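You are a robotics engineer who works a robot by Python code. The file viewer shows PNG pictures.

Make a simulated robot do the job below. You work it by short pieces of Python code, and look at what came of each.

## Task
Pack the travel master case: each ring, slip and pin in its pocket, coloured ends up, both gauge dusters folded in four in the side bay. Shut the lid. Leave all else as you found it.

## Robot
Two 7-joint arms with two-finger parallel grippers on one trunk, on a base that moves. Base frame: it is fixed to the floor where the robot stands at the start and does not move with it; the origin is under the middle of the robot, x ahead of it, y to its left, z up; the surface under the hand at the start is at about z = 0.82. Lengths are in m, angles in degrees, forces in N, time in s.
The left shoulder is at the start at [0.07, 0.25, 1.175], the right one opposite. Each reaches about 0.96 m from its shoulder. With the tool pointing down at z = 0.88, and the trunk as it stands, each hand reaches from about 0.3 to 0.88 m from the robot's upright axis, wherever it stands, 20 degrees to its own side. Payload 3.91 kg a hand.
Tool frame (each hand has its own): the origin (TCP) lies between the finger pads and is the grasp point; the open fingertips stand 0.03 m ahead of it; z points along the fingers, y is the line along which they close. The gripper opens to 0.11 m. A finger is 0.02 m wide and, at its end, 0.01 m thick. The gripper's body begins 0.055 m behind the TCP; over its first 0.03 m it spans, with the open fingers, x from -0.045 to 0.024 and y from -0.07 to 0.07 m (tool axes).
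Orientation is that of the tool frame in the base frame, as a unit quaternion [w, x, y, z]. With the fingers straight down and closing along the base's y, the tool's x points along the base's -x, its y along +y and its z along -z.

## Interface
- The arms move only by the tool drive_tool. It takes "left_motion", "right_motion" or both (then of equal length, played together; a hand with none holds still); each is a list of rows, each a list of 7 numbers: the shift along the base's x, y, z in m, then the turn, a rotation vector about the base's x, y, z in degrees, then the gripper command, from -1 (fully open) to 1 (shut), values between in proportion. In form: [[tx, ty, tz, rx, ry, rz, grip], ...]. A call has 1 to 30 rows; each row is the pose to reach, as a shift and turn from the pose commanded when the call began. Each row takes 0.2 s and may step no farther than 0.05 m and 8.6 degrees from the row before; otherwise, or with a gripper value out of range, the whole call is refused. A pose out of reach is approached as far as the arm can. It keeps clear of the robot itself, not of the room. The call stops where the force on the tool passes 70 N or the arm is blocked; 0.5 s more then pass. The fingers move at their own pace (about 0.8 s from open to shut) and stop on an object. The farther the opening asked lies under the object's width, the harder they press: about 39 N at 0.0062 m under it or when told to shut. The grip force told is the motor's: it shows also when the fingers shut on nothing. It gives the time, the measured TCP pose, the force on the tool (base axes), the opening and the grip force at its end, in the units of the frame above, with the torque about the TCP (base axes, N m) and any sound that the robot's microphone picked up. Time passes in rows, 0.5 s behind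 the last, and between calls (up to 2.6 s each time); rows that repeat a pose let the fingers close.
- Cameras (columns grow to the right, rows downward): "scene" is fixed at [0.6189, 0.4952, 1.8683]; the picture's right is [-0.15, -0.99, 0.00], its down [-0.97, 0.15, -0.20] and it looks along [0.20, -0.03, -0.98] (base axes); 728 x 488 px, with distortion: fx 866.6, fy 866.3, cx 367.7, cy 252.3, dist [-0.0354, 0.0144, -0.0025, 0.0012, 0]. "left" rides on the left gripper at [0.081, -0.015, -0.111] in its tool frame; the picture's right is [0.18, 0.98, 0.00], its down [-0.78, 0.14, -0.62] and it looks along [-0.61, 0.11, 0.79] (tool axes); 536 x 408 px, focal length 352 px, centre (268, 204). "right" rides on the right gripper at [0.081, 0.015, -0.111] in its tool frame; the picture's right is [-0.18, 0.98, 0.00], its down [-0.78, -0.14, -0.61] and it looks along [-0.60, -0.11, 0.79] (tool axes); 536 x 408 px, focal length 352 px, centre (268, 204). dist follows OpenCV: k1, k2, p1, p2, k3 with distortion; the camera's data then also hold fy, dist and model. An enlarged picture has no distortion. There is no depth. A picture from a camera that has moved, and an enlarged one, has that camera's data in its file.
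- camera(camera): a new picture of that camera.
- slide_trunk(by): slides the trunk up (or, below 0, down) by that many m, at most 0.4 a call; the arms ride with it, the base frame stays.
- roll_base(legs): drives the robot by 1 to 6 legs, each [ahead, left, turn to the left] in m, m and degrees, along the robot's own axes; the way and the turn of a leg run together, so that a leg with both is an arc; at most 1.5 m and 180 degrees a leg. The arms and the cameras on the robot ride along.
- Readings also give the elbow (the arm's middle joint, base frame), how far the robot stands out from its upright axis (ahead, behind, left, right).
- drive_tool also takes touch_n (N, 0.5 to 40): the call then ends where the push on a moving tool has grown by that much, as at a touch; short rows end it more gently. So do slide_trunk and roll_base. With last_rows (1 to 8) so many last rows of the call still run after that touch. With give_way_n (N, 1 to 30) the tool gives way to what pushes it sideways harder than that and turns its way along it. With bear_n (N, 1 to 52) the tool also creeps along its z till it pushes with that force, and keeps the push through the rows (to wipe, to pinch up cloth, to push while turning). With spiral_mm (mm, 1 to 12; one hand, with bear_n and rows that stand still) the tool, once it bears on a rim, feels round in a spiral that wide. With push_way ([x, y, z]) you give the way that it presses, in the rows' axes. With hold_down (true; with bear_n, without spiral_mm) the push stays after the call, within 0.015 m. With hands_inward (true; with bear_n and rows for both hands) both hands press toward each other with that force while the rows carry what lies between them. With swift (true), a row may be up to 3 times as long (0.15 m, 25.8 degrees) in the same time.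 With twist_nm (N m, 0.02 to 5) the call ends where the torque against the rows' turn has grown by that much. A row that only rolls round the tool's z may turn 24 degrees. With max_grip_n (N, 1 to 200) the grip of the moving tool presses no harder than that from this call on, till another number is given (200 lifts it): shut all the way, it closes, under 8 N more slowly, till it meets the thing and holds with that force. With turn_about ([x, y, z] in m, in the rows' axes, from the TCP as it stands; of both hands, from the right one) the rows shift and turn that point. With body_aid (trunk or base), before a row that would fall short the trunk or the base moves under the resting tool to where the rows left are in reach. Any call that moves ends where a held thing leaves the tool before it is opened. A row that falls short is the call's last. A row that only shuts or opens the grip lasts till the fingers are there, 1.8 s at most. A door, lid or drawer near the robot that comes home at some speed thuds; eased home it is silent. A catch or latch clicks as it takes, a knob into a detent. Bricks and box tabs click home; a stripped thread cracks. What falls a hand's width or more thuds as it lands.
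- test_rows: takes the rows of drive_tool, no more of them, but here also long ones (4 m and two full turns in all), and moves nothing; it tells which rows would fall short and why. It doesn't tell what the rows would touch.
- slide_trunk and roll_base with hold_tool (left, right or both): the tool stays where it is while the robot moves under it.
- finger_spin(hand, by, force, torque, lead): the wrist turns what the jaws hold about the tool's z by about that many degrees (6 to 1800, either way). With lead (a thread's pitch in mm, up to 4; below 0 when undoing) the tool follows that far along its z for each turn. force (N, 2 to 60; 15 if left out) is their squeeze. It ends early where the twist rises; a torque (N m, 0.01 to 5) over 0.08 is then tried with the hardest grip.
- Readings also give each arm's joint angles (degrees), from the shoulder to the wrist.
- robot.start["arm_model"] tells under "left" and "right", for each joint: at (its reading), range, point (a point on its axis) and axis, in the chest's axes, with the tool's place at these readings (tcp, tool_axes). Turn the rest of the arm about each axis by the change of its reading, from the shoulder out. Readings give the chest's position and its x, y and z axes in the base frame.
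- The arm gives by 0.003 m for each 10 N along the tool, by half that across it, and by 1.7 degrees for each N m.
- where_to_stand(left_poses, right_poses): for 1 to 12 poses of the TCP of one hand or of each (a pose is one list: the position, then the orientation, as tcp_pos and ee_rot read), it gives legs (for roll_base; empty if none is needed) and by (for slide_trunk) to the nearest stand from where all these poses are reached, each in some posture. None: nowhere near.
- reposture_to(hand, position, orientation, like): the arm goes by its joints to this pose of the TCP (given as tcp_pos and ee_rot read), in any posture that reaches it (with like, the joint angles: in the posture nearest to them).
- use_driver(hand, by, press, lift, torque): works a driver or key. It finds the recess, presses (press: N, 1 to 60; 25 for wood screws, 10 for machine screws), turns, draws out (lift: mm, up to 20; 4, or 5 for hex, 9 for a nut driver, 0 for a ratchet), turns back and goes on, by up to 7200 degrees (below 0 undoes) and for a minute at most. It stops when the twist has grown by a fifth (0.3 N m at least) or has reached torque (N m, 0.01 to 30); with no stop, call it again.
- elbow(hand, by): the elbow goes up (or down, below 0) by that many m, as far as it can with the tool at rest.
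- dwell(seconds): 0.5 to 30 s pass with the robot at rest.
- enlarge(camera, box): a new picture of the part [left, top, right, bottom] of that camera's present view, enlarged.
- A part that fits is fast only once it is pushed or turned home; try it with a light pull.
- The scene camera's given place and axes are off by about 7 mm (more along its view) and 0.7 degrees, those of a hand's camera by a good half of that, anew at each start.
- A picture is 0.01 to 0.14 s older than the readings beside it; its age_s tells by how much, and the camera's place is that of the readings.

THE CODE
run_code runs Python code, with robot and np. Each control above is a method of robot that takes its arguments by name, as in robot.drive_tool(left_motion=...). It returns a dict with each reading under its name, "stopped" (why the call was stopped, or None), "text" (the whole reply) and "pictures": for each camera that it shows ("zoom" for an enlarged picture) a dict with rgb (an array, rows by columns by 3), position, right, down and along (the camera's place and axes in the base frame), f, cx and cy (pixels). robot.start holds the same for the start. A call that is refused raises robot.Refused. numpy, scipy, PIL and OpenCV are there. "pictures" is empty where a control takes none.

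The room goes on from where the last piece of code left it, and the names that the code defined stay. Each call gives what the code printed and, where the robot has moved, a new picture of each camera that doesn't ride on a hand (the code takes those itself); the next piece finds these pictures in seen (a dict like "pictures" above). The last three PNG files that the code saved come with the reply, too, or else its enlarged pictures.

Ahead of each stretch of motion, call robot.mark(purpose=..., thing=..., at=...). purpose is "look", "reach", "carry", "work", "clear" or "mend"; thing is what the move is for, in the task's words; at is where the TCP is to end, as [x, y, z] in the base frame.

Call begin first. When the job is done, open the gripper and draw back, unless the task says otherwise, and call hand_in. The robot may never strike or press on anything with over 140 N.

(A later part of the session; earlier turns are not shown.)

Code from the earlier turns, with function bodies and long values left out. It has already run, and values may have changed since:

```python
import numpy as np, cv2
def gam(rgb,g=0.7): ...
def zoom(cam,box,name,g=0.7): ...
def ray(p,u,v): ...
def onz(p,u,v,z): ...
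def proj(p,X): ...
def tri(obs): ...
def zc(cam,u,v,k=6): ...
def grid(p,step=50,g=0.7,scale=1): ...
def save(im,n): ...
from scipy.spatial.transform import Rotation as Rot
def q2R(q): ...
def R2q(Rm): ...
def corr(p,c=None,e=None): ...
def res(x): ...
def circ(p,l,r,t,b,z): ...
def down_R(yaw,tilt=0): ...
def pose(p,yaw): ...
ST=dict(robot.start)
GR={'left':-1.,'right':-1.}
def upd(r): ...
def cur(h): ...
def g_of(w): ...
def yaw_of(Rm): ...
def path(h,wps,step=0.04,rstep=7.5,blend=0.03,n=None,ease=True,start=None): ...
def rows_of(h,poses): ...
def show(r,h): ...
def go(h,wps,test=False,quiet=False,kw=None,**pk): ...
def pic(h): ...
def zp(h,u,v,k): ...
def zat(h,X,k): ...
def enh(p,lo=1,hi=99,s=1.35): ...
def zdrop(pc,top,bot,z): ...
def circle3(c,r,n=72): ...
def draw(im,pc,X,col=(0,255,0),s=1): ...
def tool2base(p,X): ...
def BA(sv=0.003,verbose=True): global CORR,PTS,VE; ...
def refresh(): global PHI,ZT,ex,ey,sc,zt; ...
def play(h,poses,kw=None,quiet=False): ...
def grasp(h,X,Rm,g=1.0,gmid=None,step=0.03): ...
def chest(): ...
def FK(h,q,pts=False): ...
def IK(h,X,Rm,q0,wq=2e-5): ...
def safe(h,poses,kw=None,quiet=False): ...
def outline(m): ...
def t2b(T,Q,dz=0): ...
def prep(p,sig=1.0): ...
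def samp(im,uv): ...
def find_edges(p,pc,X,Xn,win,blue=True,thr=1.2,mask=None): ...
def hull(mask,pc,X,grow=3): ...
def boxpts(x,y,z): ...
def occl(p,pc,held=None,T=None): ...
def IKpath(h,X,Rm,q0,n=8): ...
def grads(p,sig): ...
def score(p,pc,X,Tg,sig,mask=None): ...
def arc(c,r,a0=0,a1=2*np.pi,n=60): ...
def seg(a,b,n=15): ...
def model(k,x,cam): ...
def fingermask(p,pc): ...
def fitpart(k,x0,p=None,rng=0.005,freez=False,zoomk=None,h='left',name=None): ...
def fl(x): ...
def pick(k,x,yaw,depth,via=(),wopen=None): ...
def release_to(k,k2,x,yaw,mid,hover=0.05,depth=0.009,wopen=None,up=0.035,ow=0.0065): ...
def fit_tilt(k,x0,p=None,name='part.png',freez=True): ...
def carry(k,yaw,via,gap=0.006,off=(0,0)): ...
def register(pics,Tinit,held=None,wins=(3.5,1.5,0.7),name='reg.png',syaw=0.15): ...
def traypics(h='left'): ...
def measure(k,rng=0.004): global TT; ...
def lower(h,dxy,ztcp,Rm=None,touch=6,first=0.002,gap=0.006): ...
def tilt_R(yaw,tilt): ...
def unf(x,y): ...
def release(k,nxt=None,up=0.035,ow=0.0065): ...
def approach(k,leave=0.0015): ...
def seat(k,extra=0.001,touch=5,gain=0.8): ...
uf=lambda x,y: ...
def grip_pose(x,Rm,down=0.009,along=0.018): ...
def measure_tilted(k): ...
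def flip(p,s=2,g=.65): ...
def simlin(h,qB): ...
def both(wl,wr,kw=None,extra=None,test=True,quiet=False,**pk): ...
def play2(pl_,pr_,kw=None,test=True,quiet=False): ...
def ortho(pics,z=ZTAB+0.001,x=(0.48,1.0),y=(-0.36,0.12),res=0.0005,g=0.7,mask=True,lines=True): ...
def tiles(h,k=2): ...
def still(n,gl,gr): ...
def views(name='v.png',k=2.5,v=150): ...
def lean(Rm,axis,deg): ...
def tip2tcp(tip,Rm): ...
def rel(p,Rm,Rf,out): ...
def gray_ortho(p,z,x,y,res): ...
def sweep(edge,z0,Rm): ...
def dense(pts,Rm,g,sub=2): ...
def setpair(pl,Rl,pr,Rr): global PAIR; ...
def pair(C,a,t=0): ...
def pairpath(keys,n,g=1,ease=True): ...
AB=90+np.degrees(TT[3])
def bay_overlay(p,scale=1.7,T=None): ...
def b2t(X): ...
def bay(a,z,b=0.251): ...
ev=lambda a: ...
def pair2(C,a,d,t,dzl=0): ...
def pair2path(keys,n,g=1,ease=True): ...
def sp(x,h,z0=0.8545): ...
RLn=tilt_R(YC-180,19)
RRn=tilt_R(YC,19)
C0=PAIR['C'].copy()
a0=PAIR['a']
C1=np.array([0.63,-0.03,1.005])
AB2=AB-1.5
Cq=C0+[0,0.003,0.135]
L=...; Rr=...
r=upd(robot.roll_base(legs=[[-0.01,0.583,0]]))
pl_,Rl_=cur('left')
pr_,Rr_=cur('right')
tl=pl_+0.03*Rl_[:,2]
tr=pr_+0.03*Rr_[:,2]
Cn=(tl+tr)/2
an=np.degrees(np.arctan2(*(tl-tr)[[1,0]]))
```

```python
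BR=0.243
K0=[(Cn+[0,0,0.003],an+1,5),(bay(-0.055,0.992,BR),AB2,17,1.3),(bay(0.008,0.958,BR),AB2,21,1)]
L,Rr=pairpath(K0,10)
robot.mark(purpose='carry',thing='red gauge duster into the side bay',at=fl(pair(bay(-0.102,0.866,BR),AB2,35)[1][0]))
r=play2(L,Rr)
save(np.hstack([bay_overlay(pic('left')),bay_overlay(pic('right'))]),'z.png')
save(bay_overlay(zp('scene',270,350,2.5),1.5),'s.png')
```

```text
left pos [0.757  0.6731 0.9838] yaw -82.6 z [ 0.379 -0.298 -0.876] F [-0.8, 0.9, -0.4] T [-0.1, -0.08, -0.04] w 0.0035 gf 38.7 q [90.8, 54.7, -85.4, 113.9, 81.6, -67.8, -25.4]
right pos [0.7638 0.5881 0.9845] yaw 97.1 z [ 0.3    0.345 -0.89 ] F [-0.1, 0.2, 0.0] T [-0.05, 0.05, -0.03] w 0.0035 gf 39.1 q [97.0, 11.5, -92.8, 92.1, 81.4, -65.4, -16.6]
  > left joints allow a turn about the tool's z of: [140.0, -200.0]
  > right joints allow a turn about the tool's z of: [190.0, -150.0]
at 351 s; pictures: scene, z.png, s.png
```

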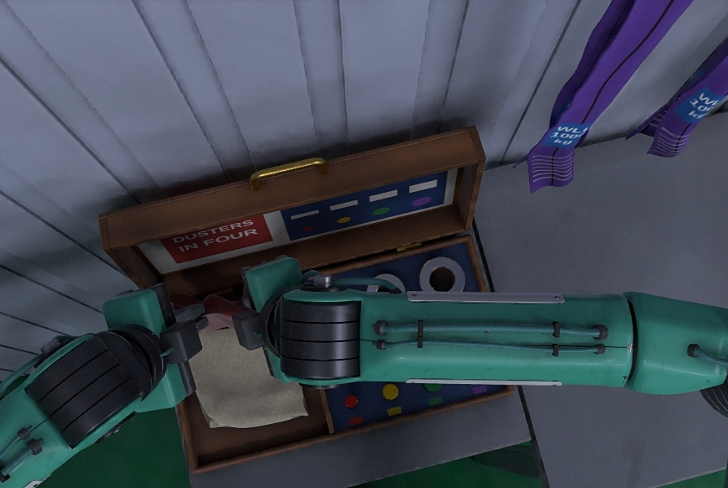

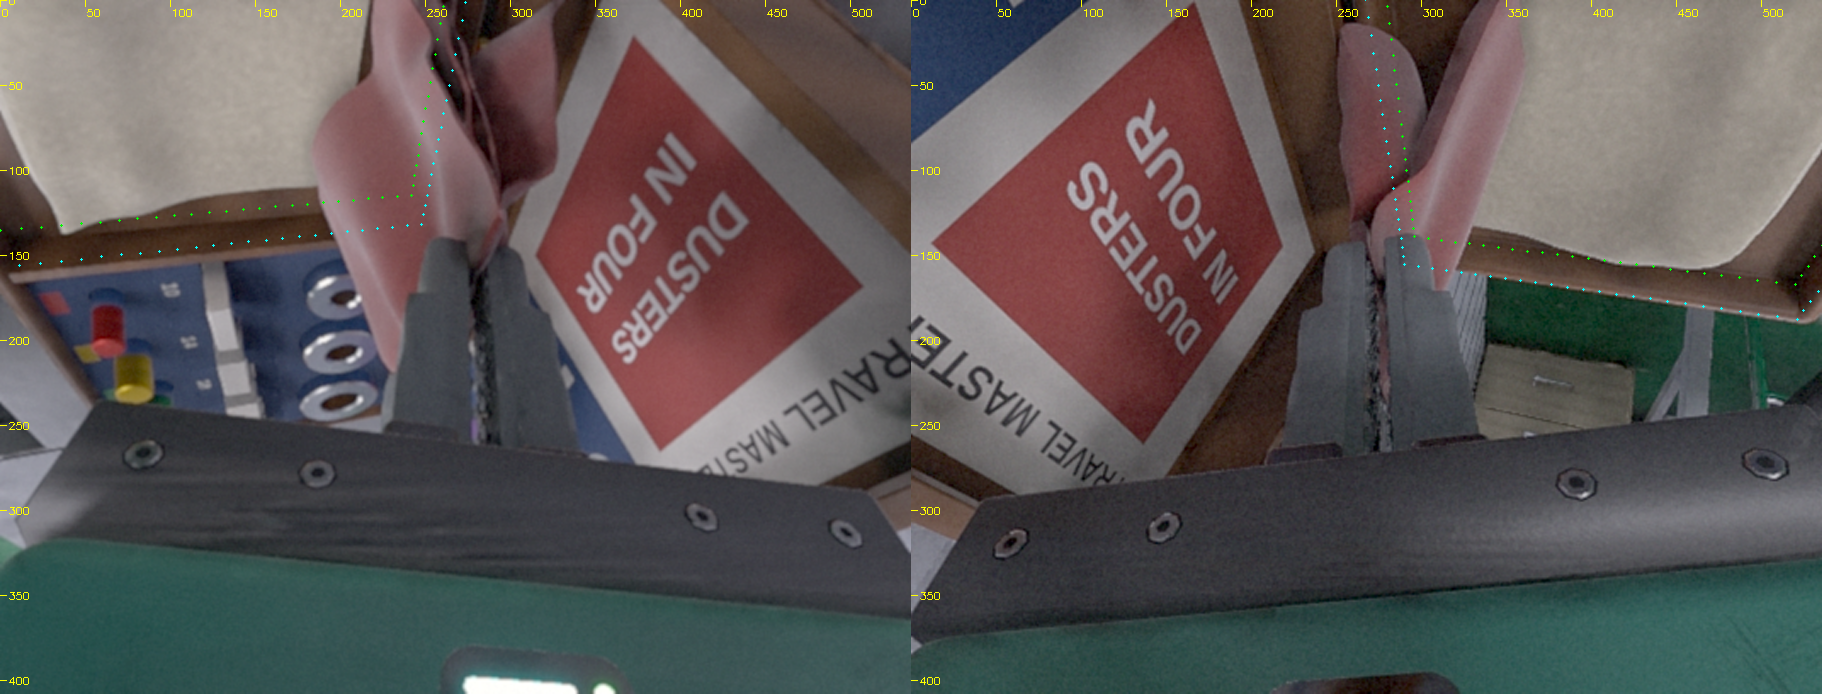

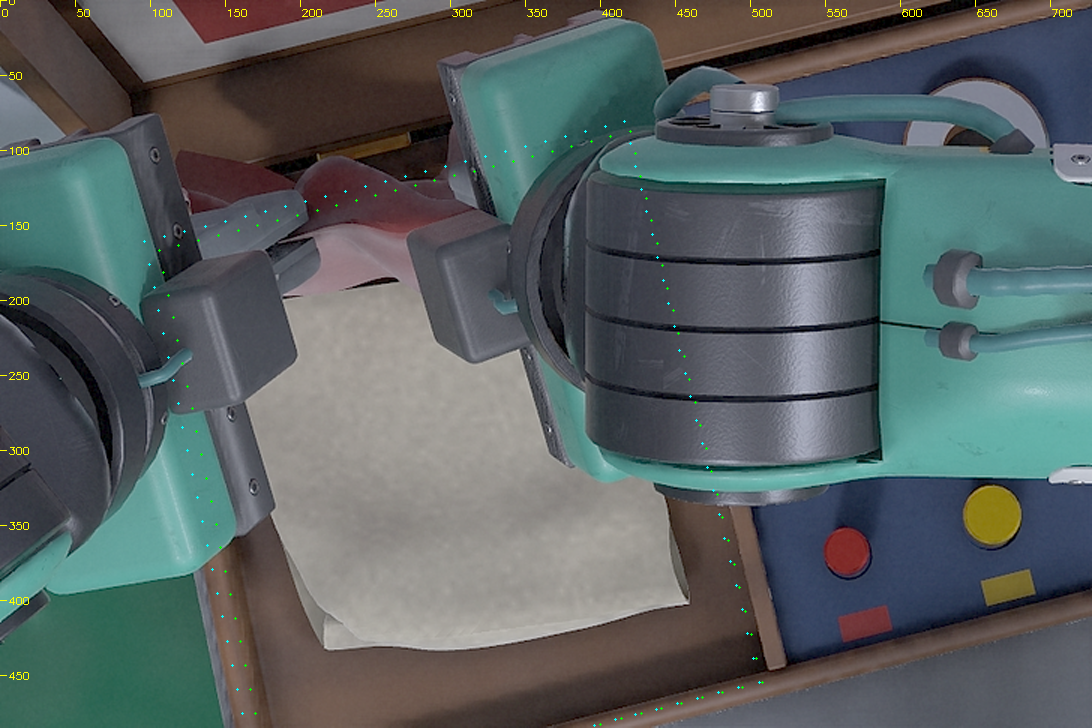

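```python
zs=zp('scene',215,325,6)
save(np.hstack([cv2.resize(grid(zs,scale=1.5,g=0.6),None,fx=1,fy=1)[:694],grid(zp('left',215,70,3),scale=1.7,g=0.6)[:694]]),'z.png')
print(b2t([onz(corr(pic('left')),184,88,z) for z in(0.84,0.85,0.86)]))
```

```text
[[-0.0124  0.2186  0.84  ]
 [-0.0141  0.2273  0.85  ]
 [-0.0158  0.2361  0.86  ]]
at 351 s; pictures: none, as the robot has not moved
```

View z.png

```text
The path z.png is not an absolute path, it should start with `/`. Maybe you meant /z.png?
```

```python
import os;print(os.getcwd())
A_=grid(zs,scale=1.4,g=0.6);B_=grid(zp('left',215,70,3),scale=1.7,g=0.6);h_=min(A_.shape[0],B_.shape[0])
save(np.hstack([A_[:h_],B_[:h_]]),'zz.png')
```

```text
/workdir/runs/start0
at 351 s; pictures: zz.png
```

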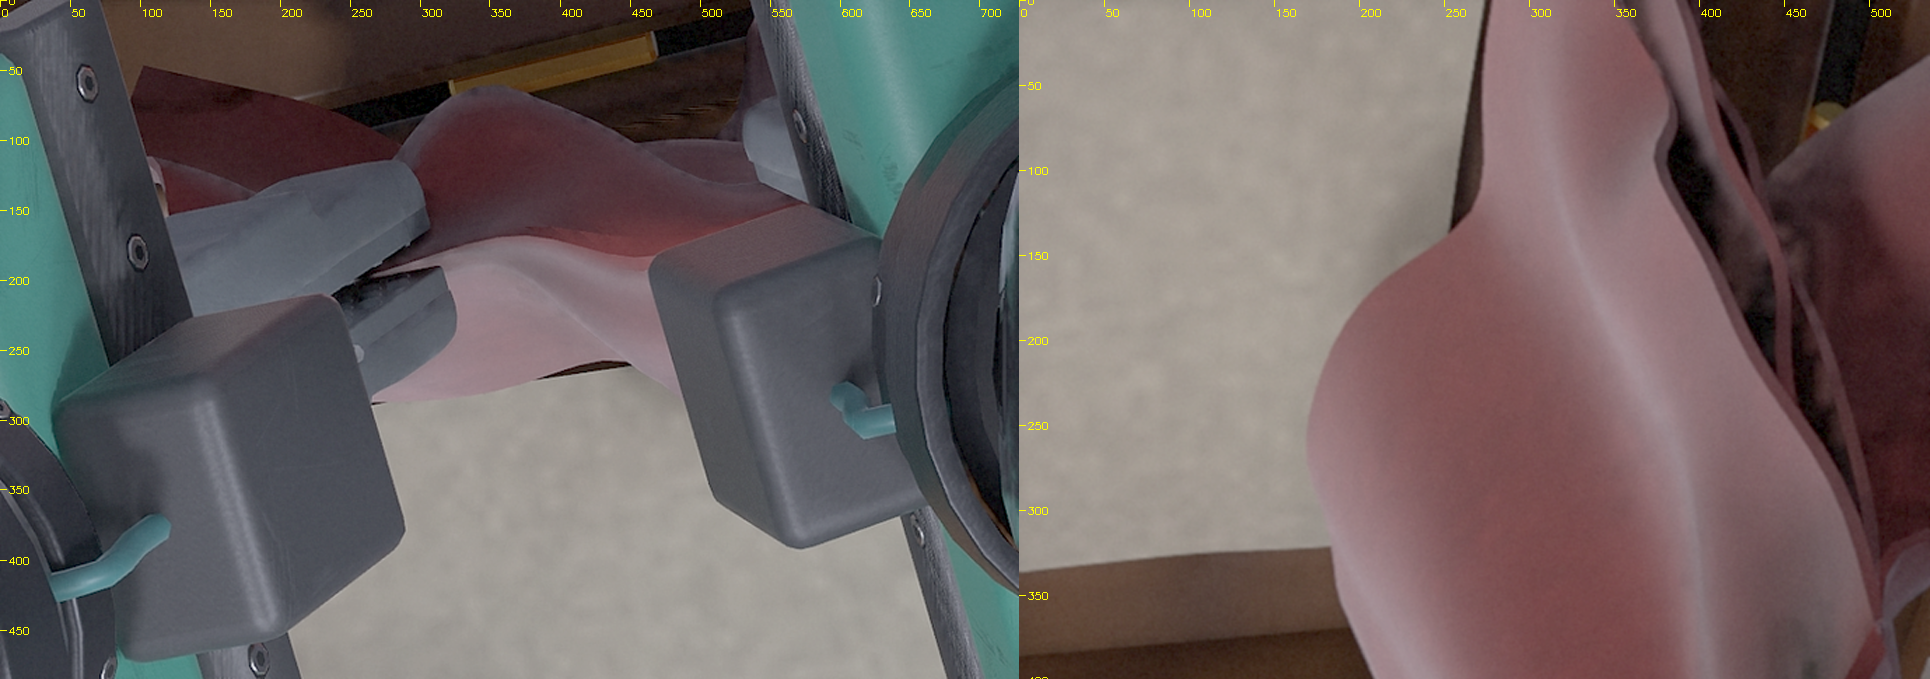

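```python
K1=[K0[-1],(bay(0.001,0.940,BR),AB2,23,0.8),(bay(-0.023,0.933,BR),AB2,26,1.0),(bay(-0.055,0.918,BR),AB2,30,1.3),(bay(-0.085,0.893,BR),AB2,33,1.4),(bay(-0.107,0.866,BR),AB2,35,1.3)]
L2,R2_=pairpath(K1,16)
robot.mark(purpose='carry',thing='red gauge duster laid in the side bay',at=fl(R2_[-1][0]))
r=play2(L2,R2_)
save(np.hstack([bay_overlay(pic('left')),bay_overlay(pic('right'))]),'z.png')
save(bay_overlay(zp('scene',260,380,3),1.5),'s.png')
```

```text
left pos [0.6366 0.6581 0.8884] yaw -82.8 z [ 0.575 -0.282 -0.768] F [-0.8, 1.1, 0.5] T [-0.09, -0.06, -0.05] w 0.0035 gf 38.8 q [77.2, 62.5, -92.6, 139.2, 41.1, -62.7, -1.9]
right pos [0.6437 0.5748 0.8908] yaw 97.8 z [ 0.502  0.369 -0.783] F [0.0, 0.1, -0.1] T [-0.04, 0.07, -0.03] w 0.0034 gf 38.8 q [91.1, 13.0, -103.2, 117.9, 45.7, -67.6, 14.0]
  > left joints allow a turn about the tool's z of: [200.0, -250.0]
  > right joints allow a turn about the tool's z of: [220.0, -180.0]
at 355 s; pictures: scene, z.png, s.png
```

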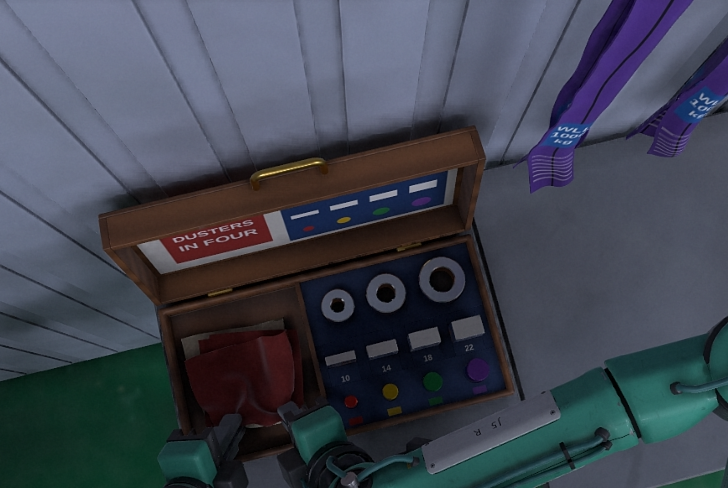

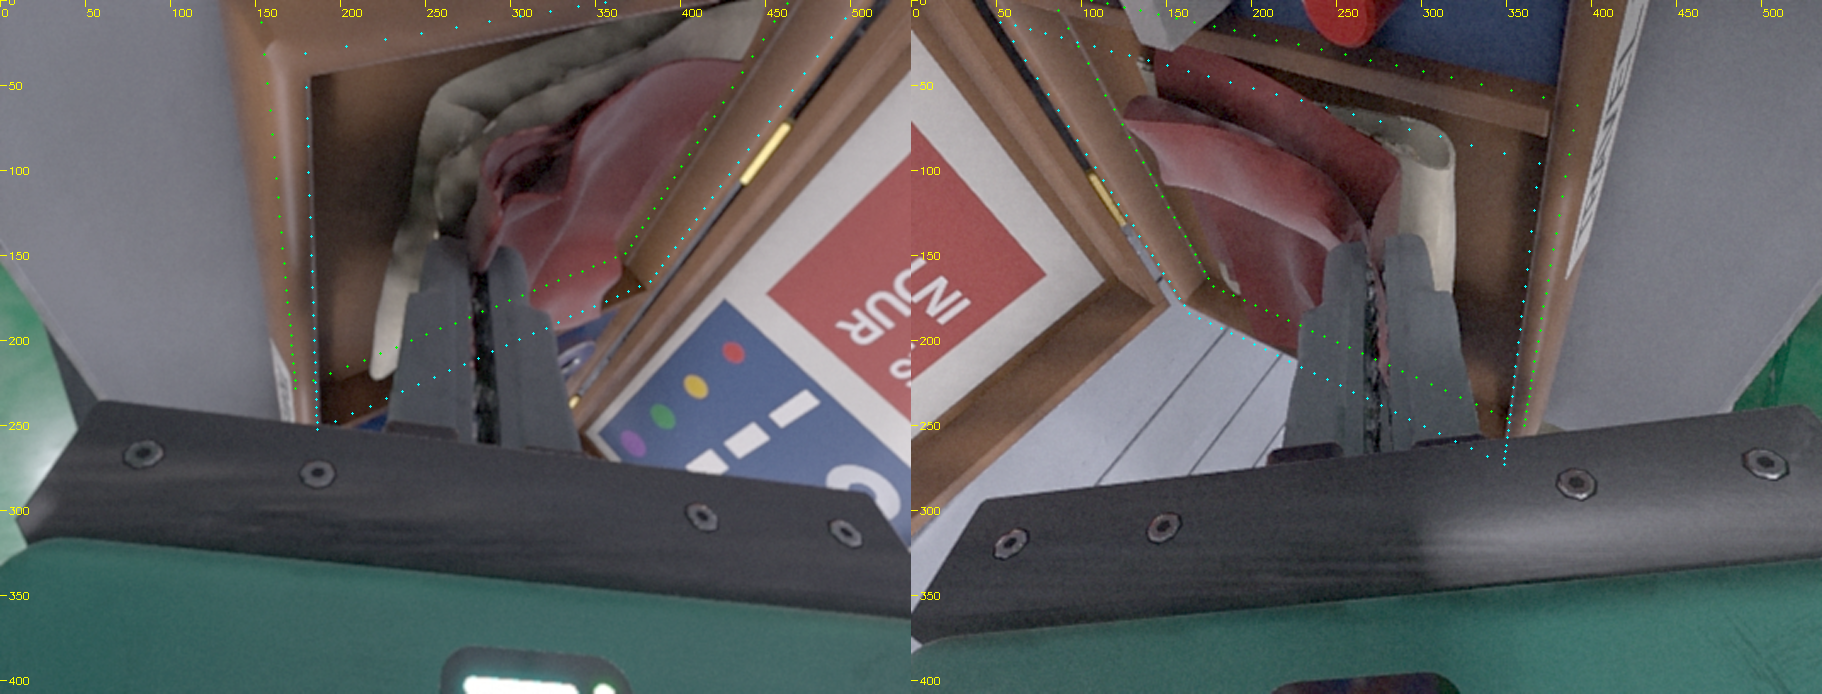

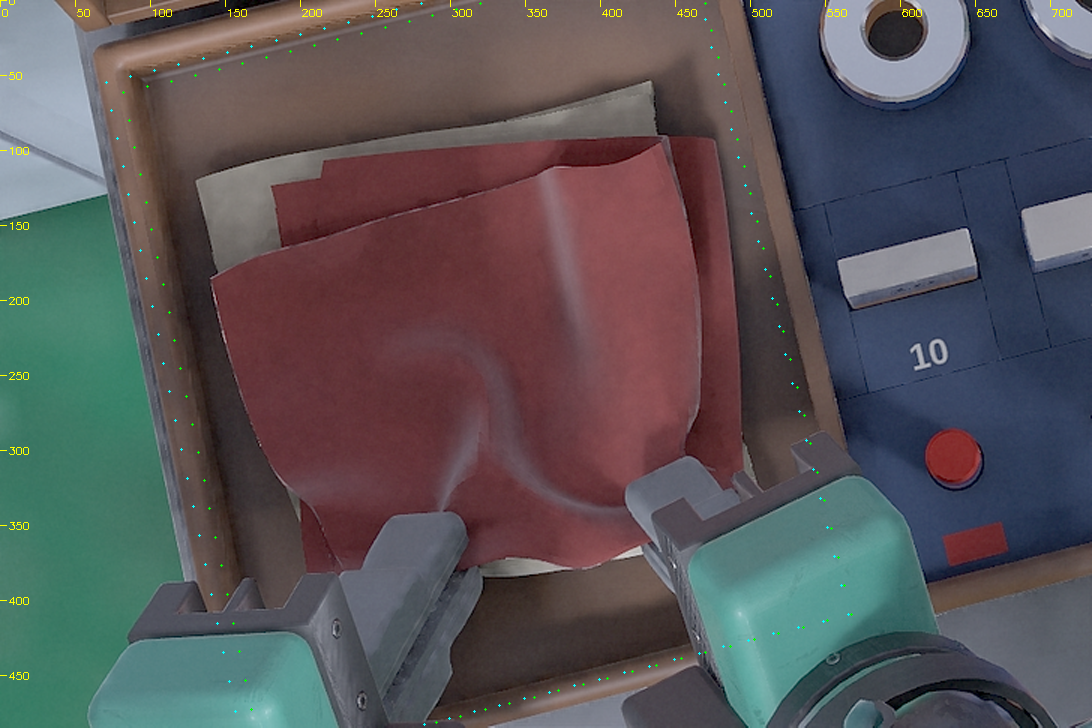

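```python
pl_,Rl_=cur('left');pr_,Rr_=cur('right');go_=g_of(0.024)
TLp=np.array([0.575,0.68,0.99]);TRp=np.array([0.585,0.47,0.99])
robot.mark(purpose='clear',thing='red gauge duster',at=fl(TRp))
a=[(pl_+[0,0,0.002],Rl_,go_),(pl_+[0,0,0.004],Rl_,go_),(pl_+[0,0,0.004]-0.004*Rl_[:,2],Rl_,go_)]
b=[(pr_+[0,0,0.002],Rr_,go_),(pr_+[0,0,0.004],Rr_,go_),(pr_+[0,0,0.004]-0.004*Rr_[:,2],Rr_,go_)]
GR['left']=GR['right']=go_
wl=[(pl_-0.035*Rl_[:,2]+[0,0,0.014],lean(Rl_,[0,1,0],5),go_,0.018),(TLp,tilt_R(-76,8),g_of(0.04))]
wr=[(pr_-0.035*Rr_[:,2]+[0,0,0.014],lean(Rr_,[0,1,0],5),go_,0.018),(TRp,tilt_R(85,10),g_of(0.04))]
n=max(len(path('left',wl,start=a[-1][:2])),len(path('right',wr,start=b[-1][:2])))
a+=path('left',wl,start=a[-1][:2],n=n);b+=path('right',wr,start=b[-1][:2],n=n)
r=play2(a,b)
save(np.hstack([bay_overlay(pic('left')),bay_overlay(pic('right'))]),'z.png')
save(bay_overlay(zp('scene',255,380,3.3),1.5),'s.png')
```

```text
left pos [0.5754 0.6799 0.9903] yaw -76.0 z [ 0.035 -0.131 -0.991] F [0.1, 0.5, 0.0] T [-0.07, -0.01, -0.01] w 0.0405 gf 0.0 q [95.8, 59.2, -84.5, 133.2, 99.2, -87.7, -1.3]
right pos [0.5854 0.4697 0.9903] yaw 85.0 z [ 0.016  0.177 -0.984] F [0.2, 0.3, -0.6] T [-0.04, 0.01, 0.0] w 0.0398 gf 0.0 q [100.2, 25.7, -90.1, 120.7, 98.1, -79.0, 10.1]
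  > left joints allow a turn about the tool's z of: [170.0, -170.0]
  > right joints allow a turn about the tool's z of: [210.0, -180.0]
at 358 s; pictures: scene, z.png, s.png
```

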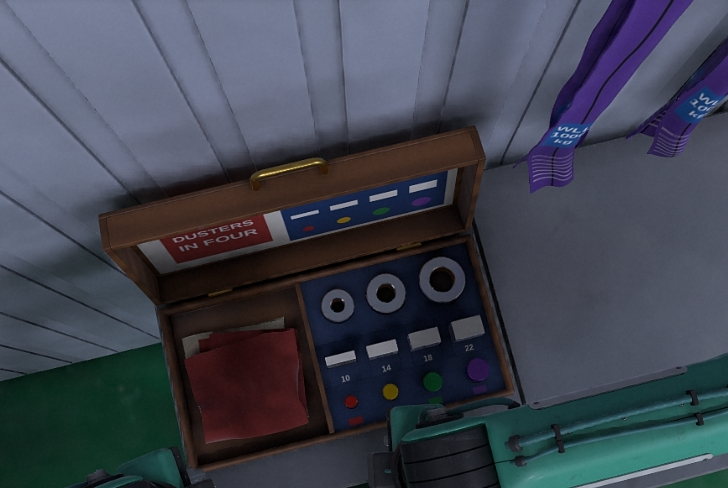

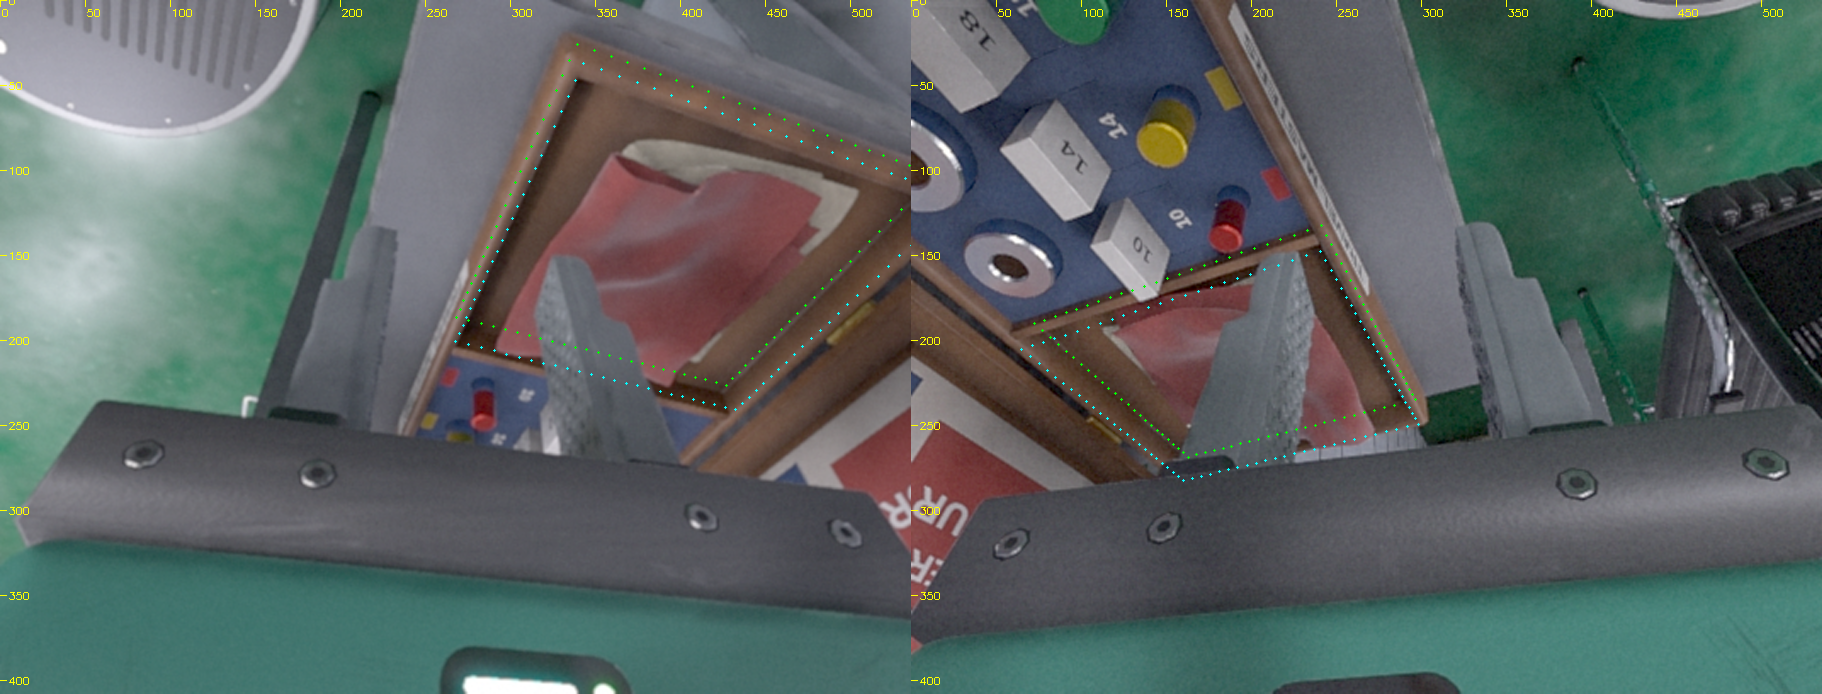

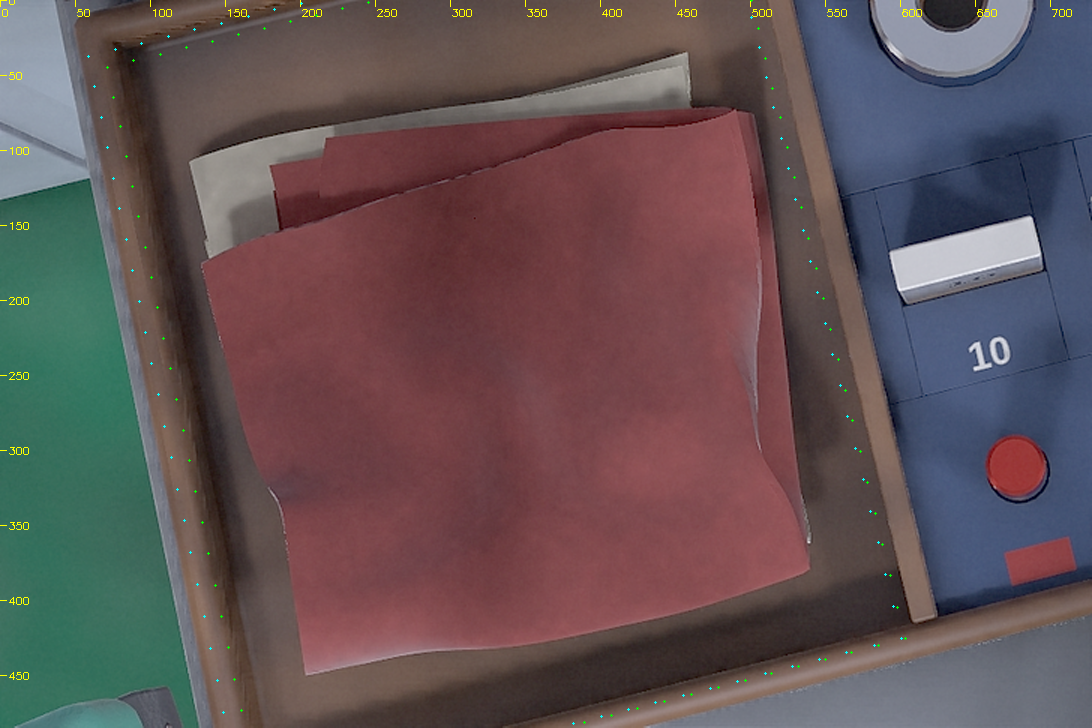

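```python
zl=zp('left',420,140,2.6);zl2=zp('left',460,125,5);zr=zp('right',190,215,2.8);zs=zp('scene',215,350,6)
save(np.hstack([grid(zl,scale=1.75,g=0.6),grid(zr,scale=1.75,g=0.55)]),'z1.png')
A_=grid(zs,scale=1.4,g=0.55);B_=grid(zl2,scale=1.7,g=0.6);h_=min(A_.shape[0],B_.shape[0]);save(np.hstack([A_[:h_],B_[:h_]]),'z2.png')
```

```text
at 358 s; pictures: z1.png, z2.png
```

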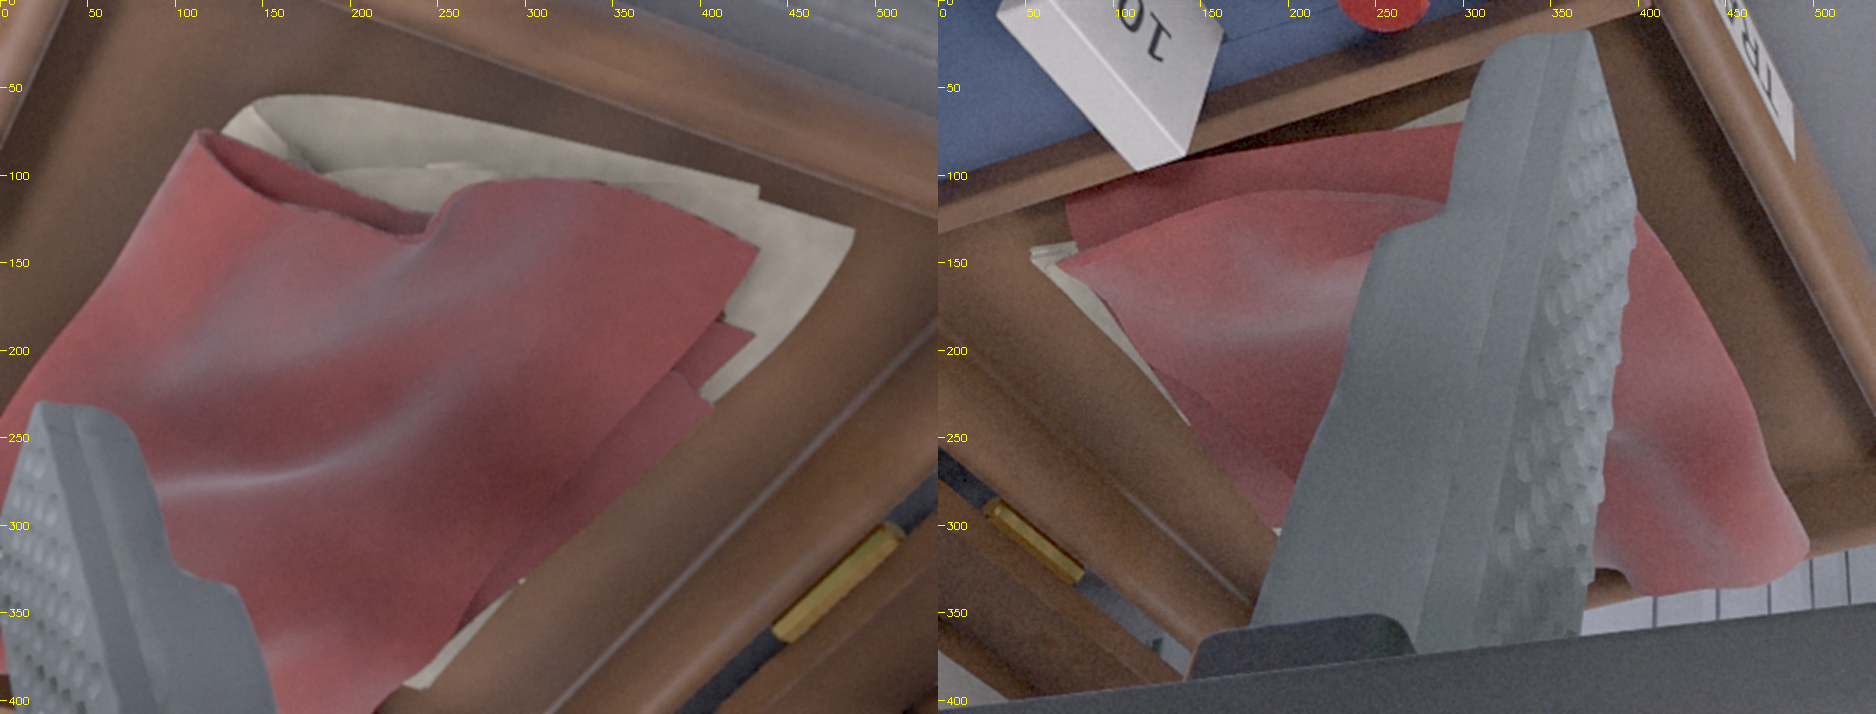

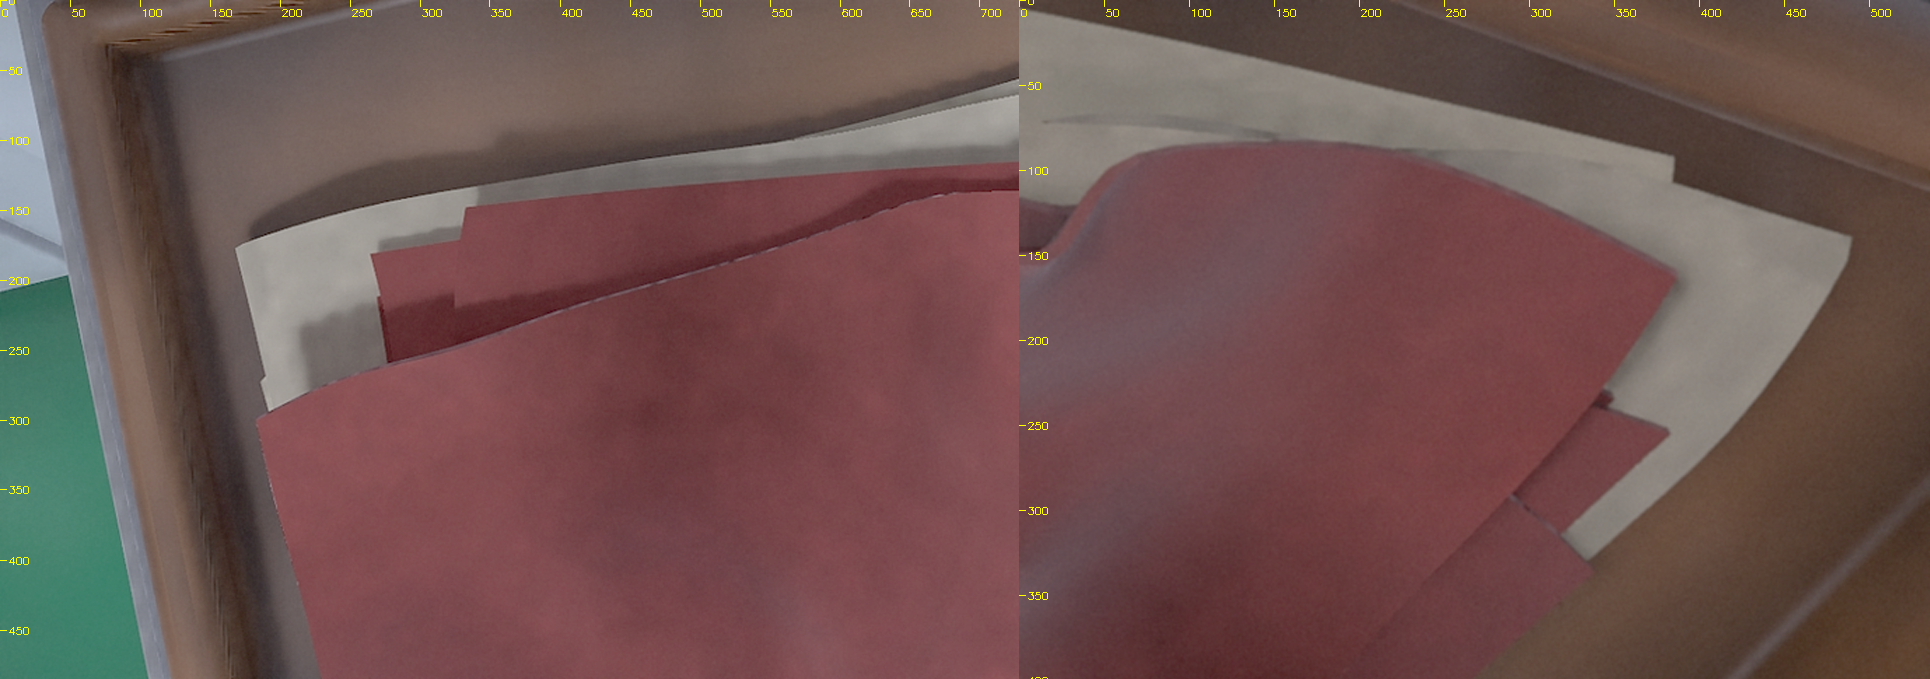

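```python
cs,cl2,cl1=corr(zs),corr(zl2),corr(zl)
out={}
for nm,s_,l_ in[('B',(184,301),(387,161)),('c2',(265,181),(383,254)),('c3',(333,148),(338,336)),('c4',(270,212),(350,234)),('beige',(168,176),(490,139))]:
    X,res=tri([(cs,*s_),(cl2,*l_)]);out[nm]=b2t(X)[0];print(nm,out[nm],np.round(res,4))
for k in('c2','c3','c4'): print(k,np.linalg.norm(out[k]-out['B']).round(4),np.linalg.norm((out[k]-out['B'])[:2]).round(4))
z3=zp('scene',255,380,3.3);c3=corr(z3)
for nm,s_,l_ in[('near-left',(203,448),(113,75)),('dent',(181,327),(238,137))]:
    X,res=tri([(c3,*s_),(cl1,*l_)]);print(nm,b2t(X)[0],np.round(res,4))
X,res=tri([(c3,491,73),(corr(zr),68,151)]);print('far-right top',b2t(X)[0],np.round(res,4))
X,res=tri([(c3,503,76),(corr(zr),72,112)]);print('far-right low',b2t(X)[0],np.round(res,4))
X,res=tri([(c3,203,448),(corr(zr),497,310)]);print('near-left',b2t(X)[0],np.round(res,4))
```

```text
B [-0.0172  0.3172  0.8506] [0.0011 0.0011]
c2 [0.0042 0.2983 0.8391] [0.0011 0.0011]
c3 [0.007  0.2831 0.8414] [0.0011 0.0011]
c4 [-0.002   0.2989  0.8371] [0.0012 0.0012]
beige [0.0114 0.3187 0.8312] [0.0012 0.0012]
c2 0.0308 0.0286
c3 0.0428 0.0418
c4 0.0274 0.0238
near-left [-0.119   0.3113  0.8614] [0.0019 0.0019]
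dent [-0.0775  0.3081  0.8643] [0.0038 0.0038]
far-right top [-0.0118  0.1847  0.8472] [0.0008 0.0008]
far-right low [-0.0117  0.1813  0.8314] [0.0006 0.0006]
near-left [-0.1186  0.3128  0.861 ] [0.0013 0.0013]
at 358 s; pictures: 1310_zoom.png
```

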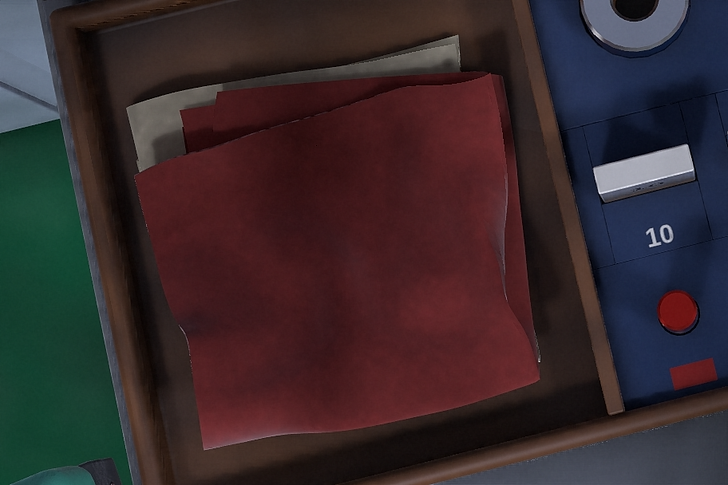

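```python
RSm=down_R(-80)
def tipb(a,b,z): return bay(a,z+0.03,b)
robot.mark(purpose='reach',thing='red gauge duster (top layer)',at=fl(tipb(-0.056,0.298,0.85)))
r=safe('left',path('left',[(tipb(-0.075,0.300,0.905),RSm,1,0.035),(tipb(-0.058,0.298,0.866),RSm,1,0.02)]))
robot.mark(purpose='work',thing='red gauge duster (smooth the top layer)',at=fl(tipb(-0.032,0.279,0.847)))
pts=[tipb(-0.058,0.298,0.866),tipb(-0.055,0.297,0.855),tipb(-0.049,0.294,0.8485),tipb(-0.040,0.286,0.847),tipb(-0.032,0.279,0.847)]
r=safe('left',dense(pts,RSm,1,2))
save(np.hstack([grid(pic('left'),scale=1.7,g=0.6),grid(pic('right'),scale=1.7,g=0.55)]),'z1.png')
```

```text
left pos [0.6998 0.6771 0.8957] yaw -79.8 z [-0.003 -0.    -1.   ] F [0.0, -0.1, 0.0] T [0.02, -0.01, 0.0] w 0.0 gf 30.6 q [88.1, 47.0, -92.2, 110.7, 87.4, -87.1, -16.0]
  > left joints allow a turn about the tool's z of: [150.0, -190.0]
left pos [0.7282 0.6621 0.8772] yaw -80.3 z [ 0.004 -0.001 -1.   ] F [-0.1, 0.1, 0.0] T [-0.03, -0.03, -0.01] w 0.0 gf 30.4 q [87.3, 43.1, -93.5, 105.0, 86.2, -85.0, -18.1]
  > left joints allow a turn about the tool's z of: [150.0, -190.0]
at 362 s; pictures: scene, z1.png
```

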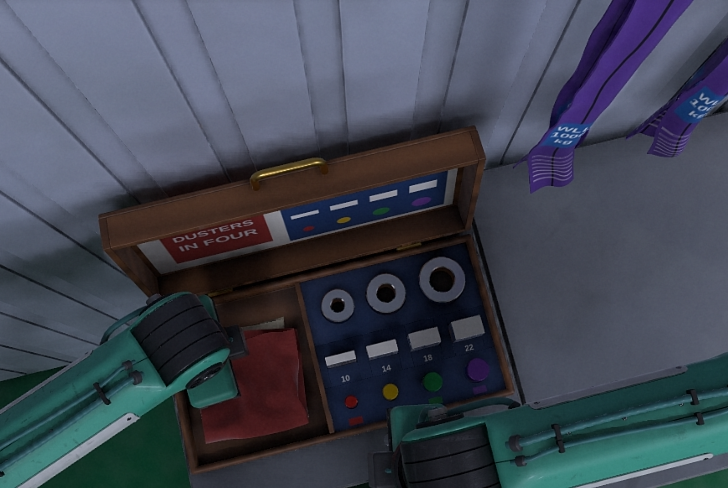

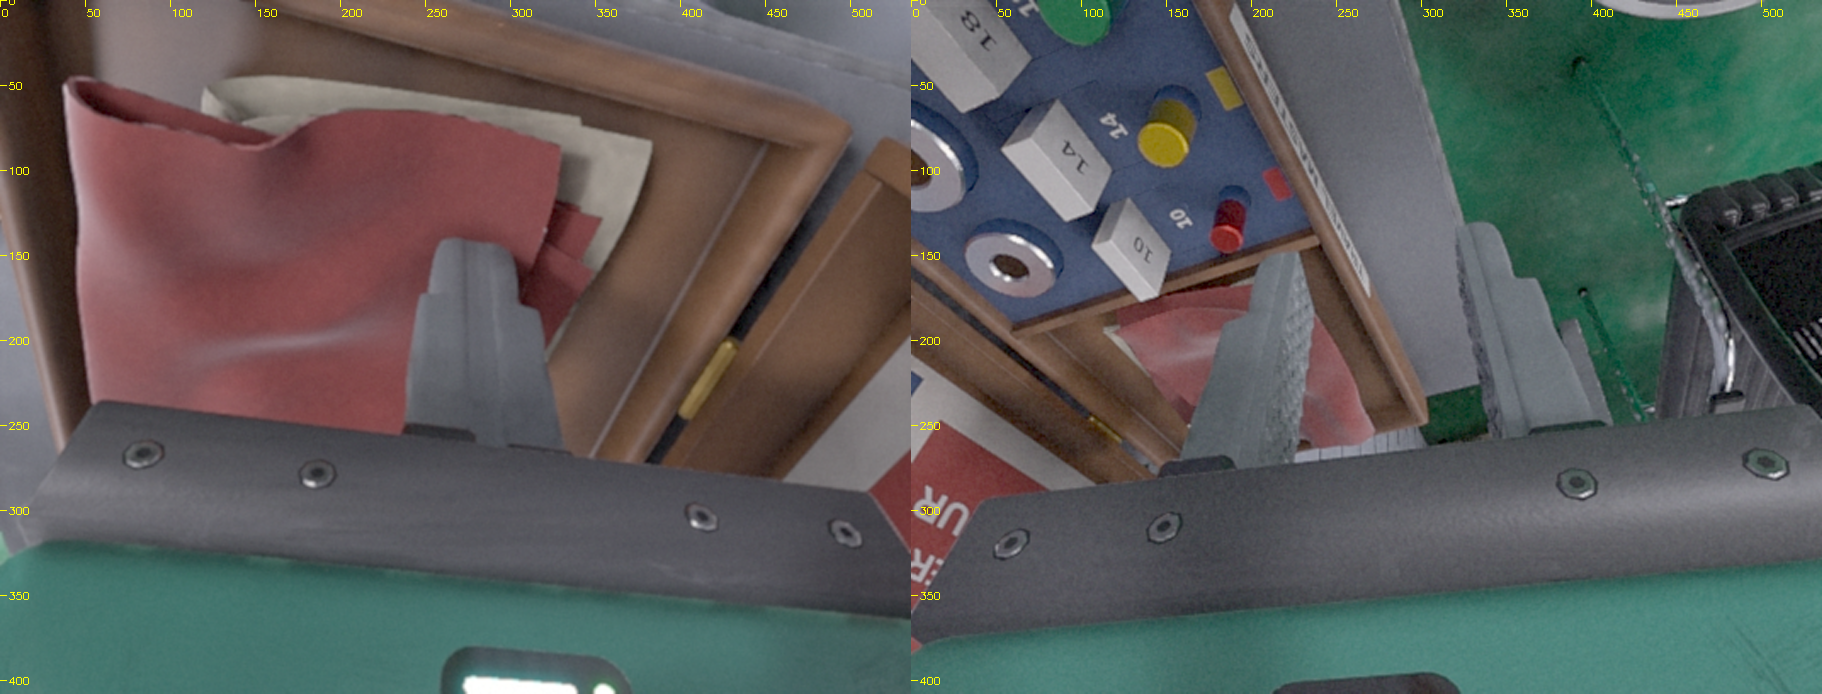

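```python
cl=corr(pic('left'))
print(b2t([onz(cl,329,85,z) for z in(0.84,0.845,0.85)]),b2t([onz(cl,353,128,0.839),onz(cl,347,157,0.8414),onz(cl,383,84,0.8312)]))
print(proj(cl,bay(-0.0172,0.8506,0.3172)))
save(grid(zp('left',300,120,3),scale=2,g=0.6),'z1.png')
```

```text
[[-0.0175  0.3157  0.84  ]
 [-0.0188  0.3172  0.845 ]
 [-0.02    0.3187  0.85  ]] [[0.0002 0.2992 0.839 ]
 [0.0022 0.2854 0.8414]
 [0.008  0.3191 0.8312]]
[[334.7193  90.9077]]
at 362 s; pictures: z1.png
```

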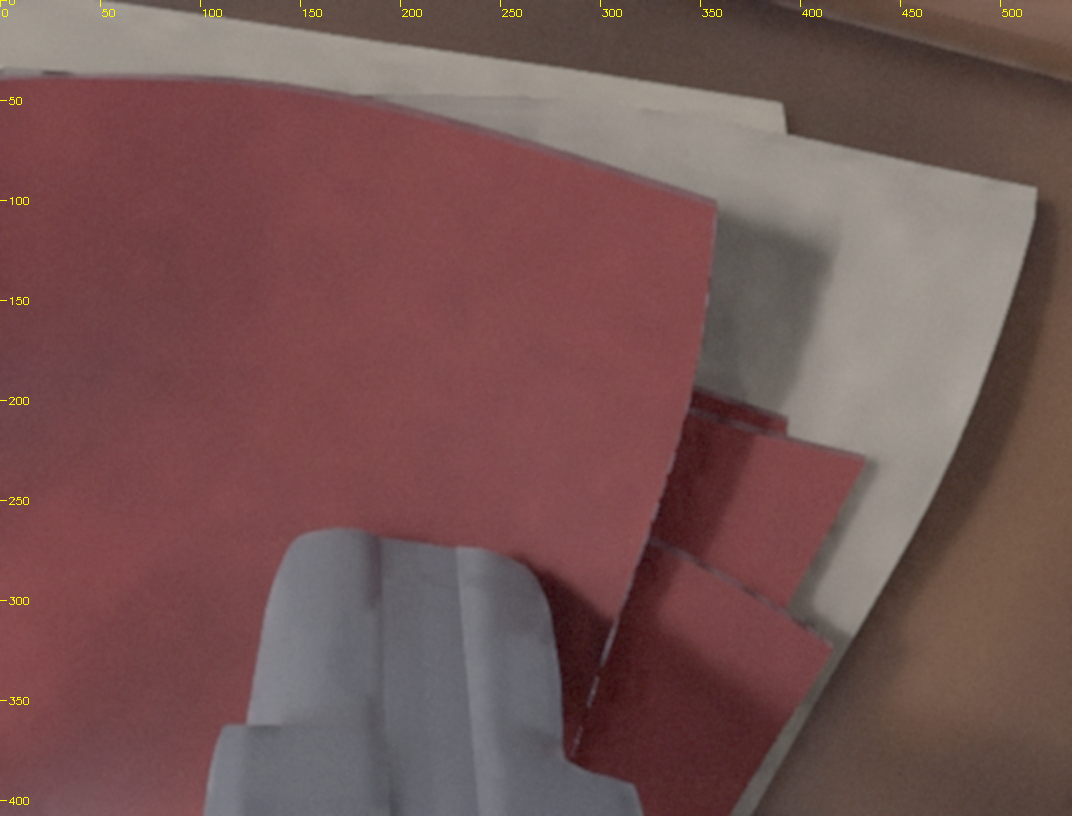

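```python
robot.mark(purpose='work',thing='red gauge duster (smooth the top layer)',at=fl(tipb(-0.024,0.272,0.844)))
pts=[tipb(-0.032,0.279,0.847),tipb(-0.032,0.279,0.844),tipb(-0.024,0.272,0.844)]
r=safe('left',dense(pts,RSm,1,2))
cl=corr(pic('left'));z4=zp('left',300,120,3);save(grid(z4,scale=2,g=0.6),'z1.png')
```

```text
left pos [0.7359 0.6561 0.8738] yaw -79.8 z [-0.006 -0.001 -1.   ] F [-0.2, 0.2, 0.2] T [-0.02, -0.03, -0.01] w 0.0 gf 30.3 q [86.9, 41.6, -93.4, 102.9, 86.5, -85.2, -18.2]
  > left joints allow a turn about the tool's z of: [150.0, -190.0]
at 363 s; pictures: scene, z1.png
```

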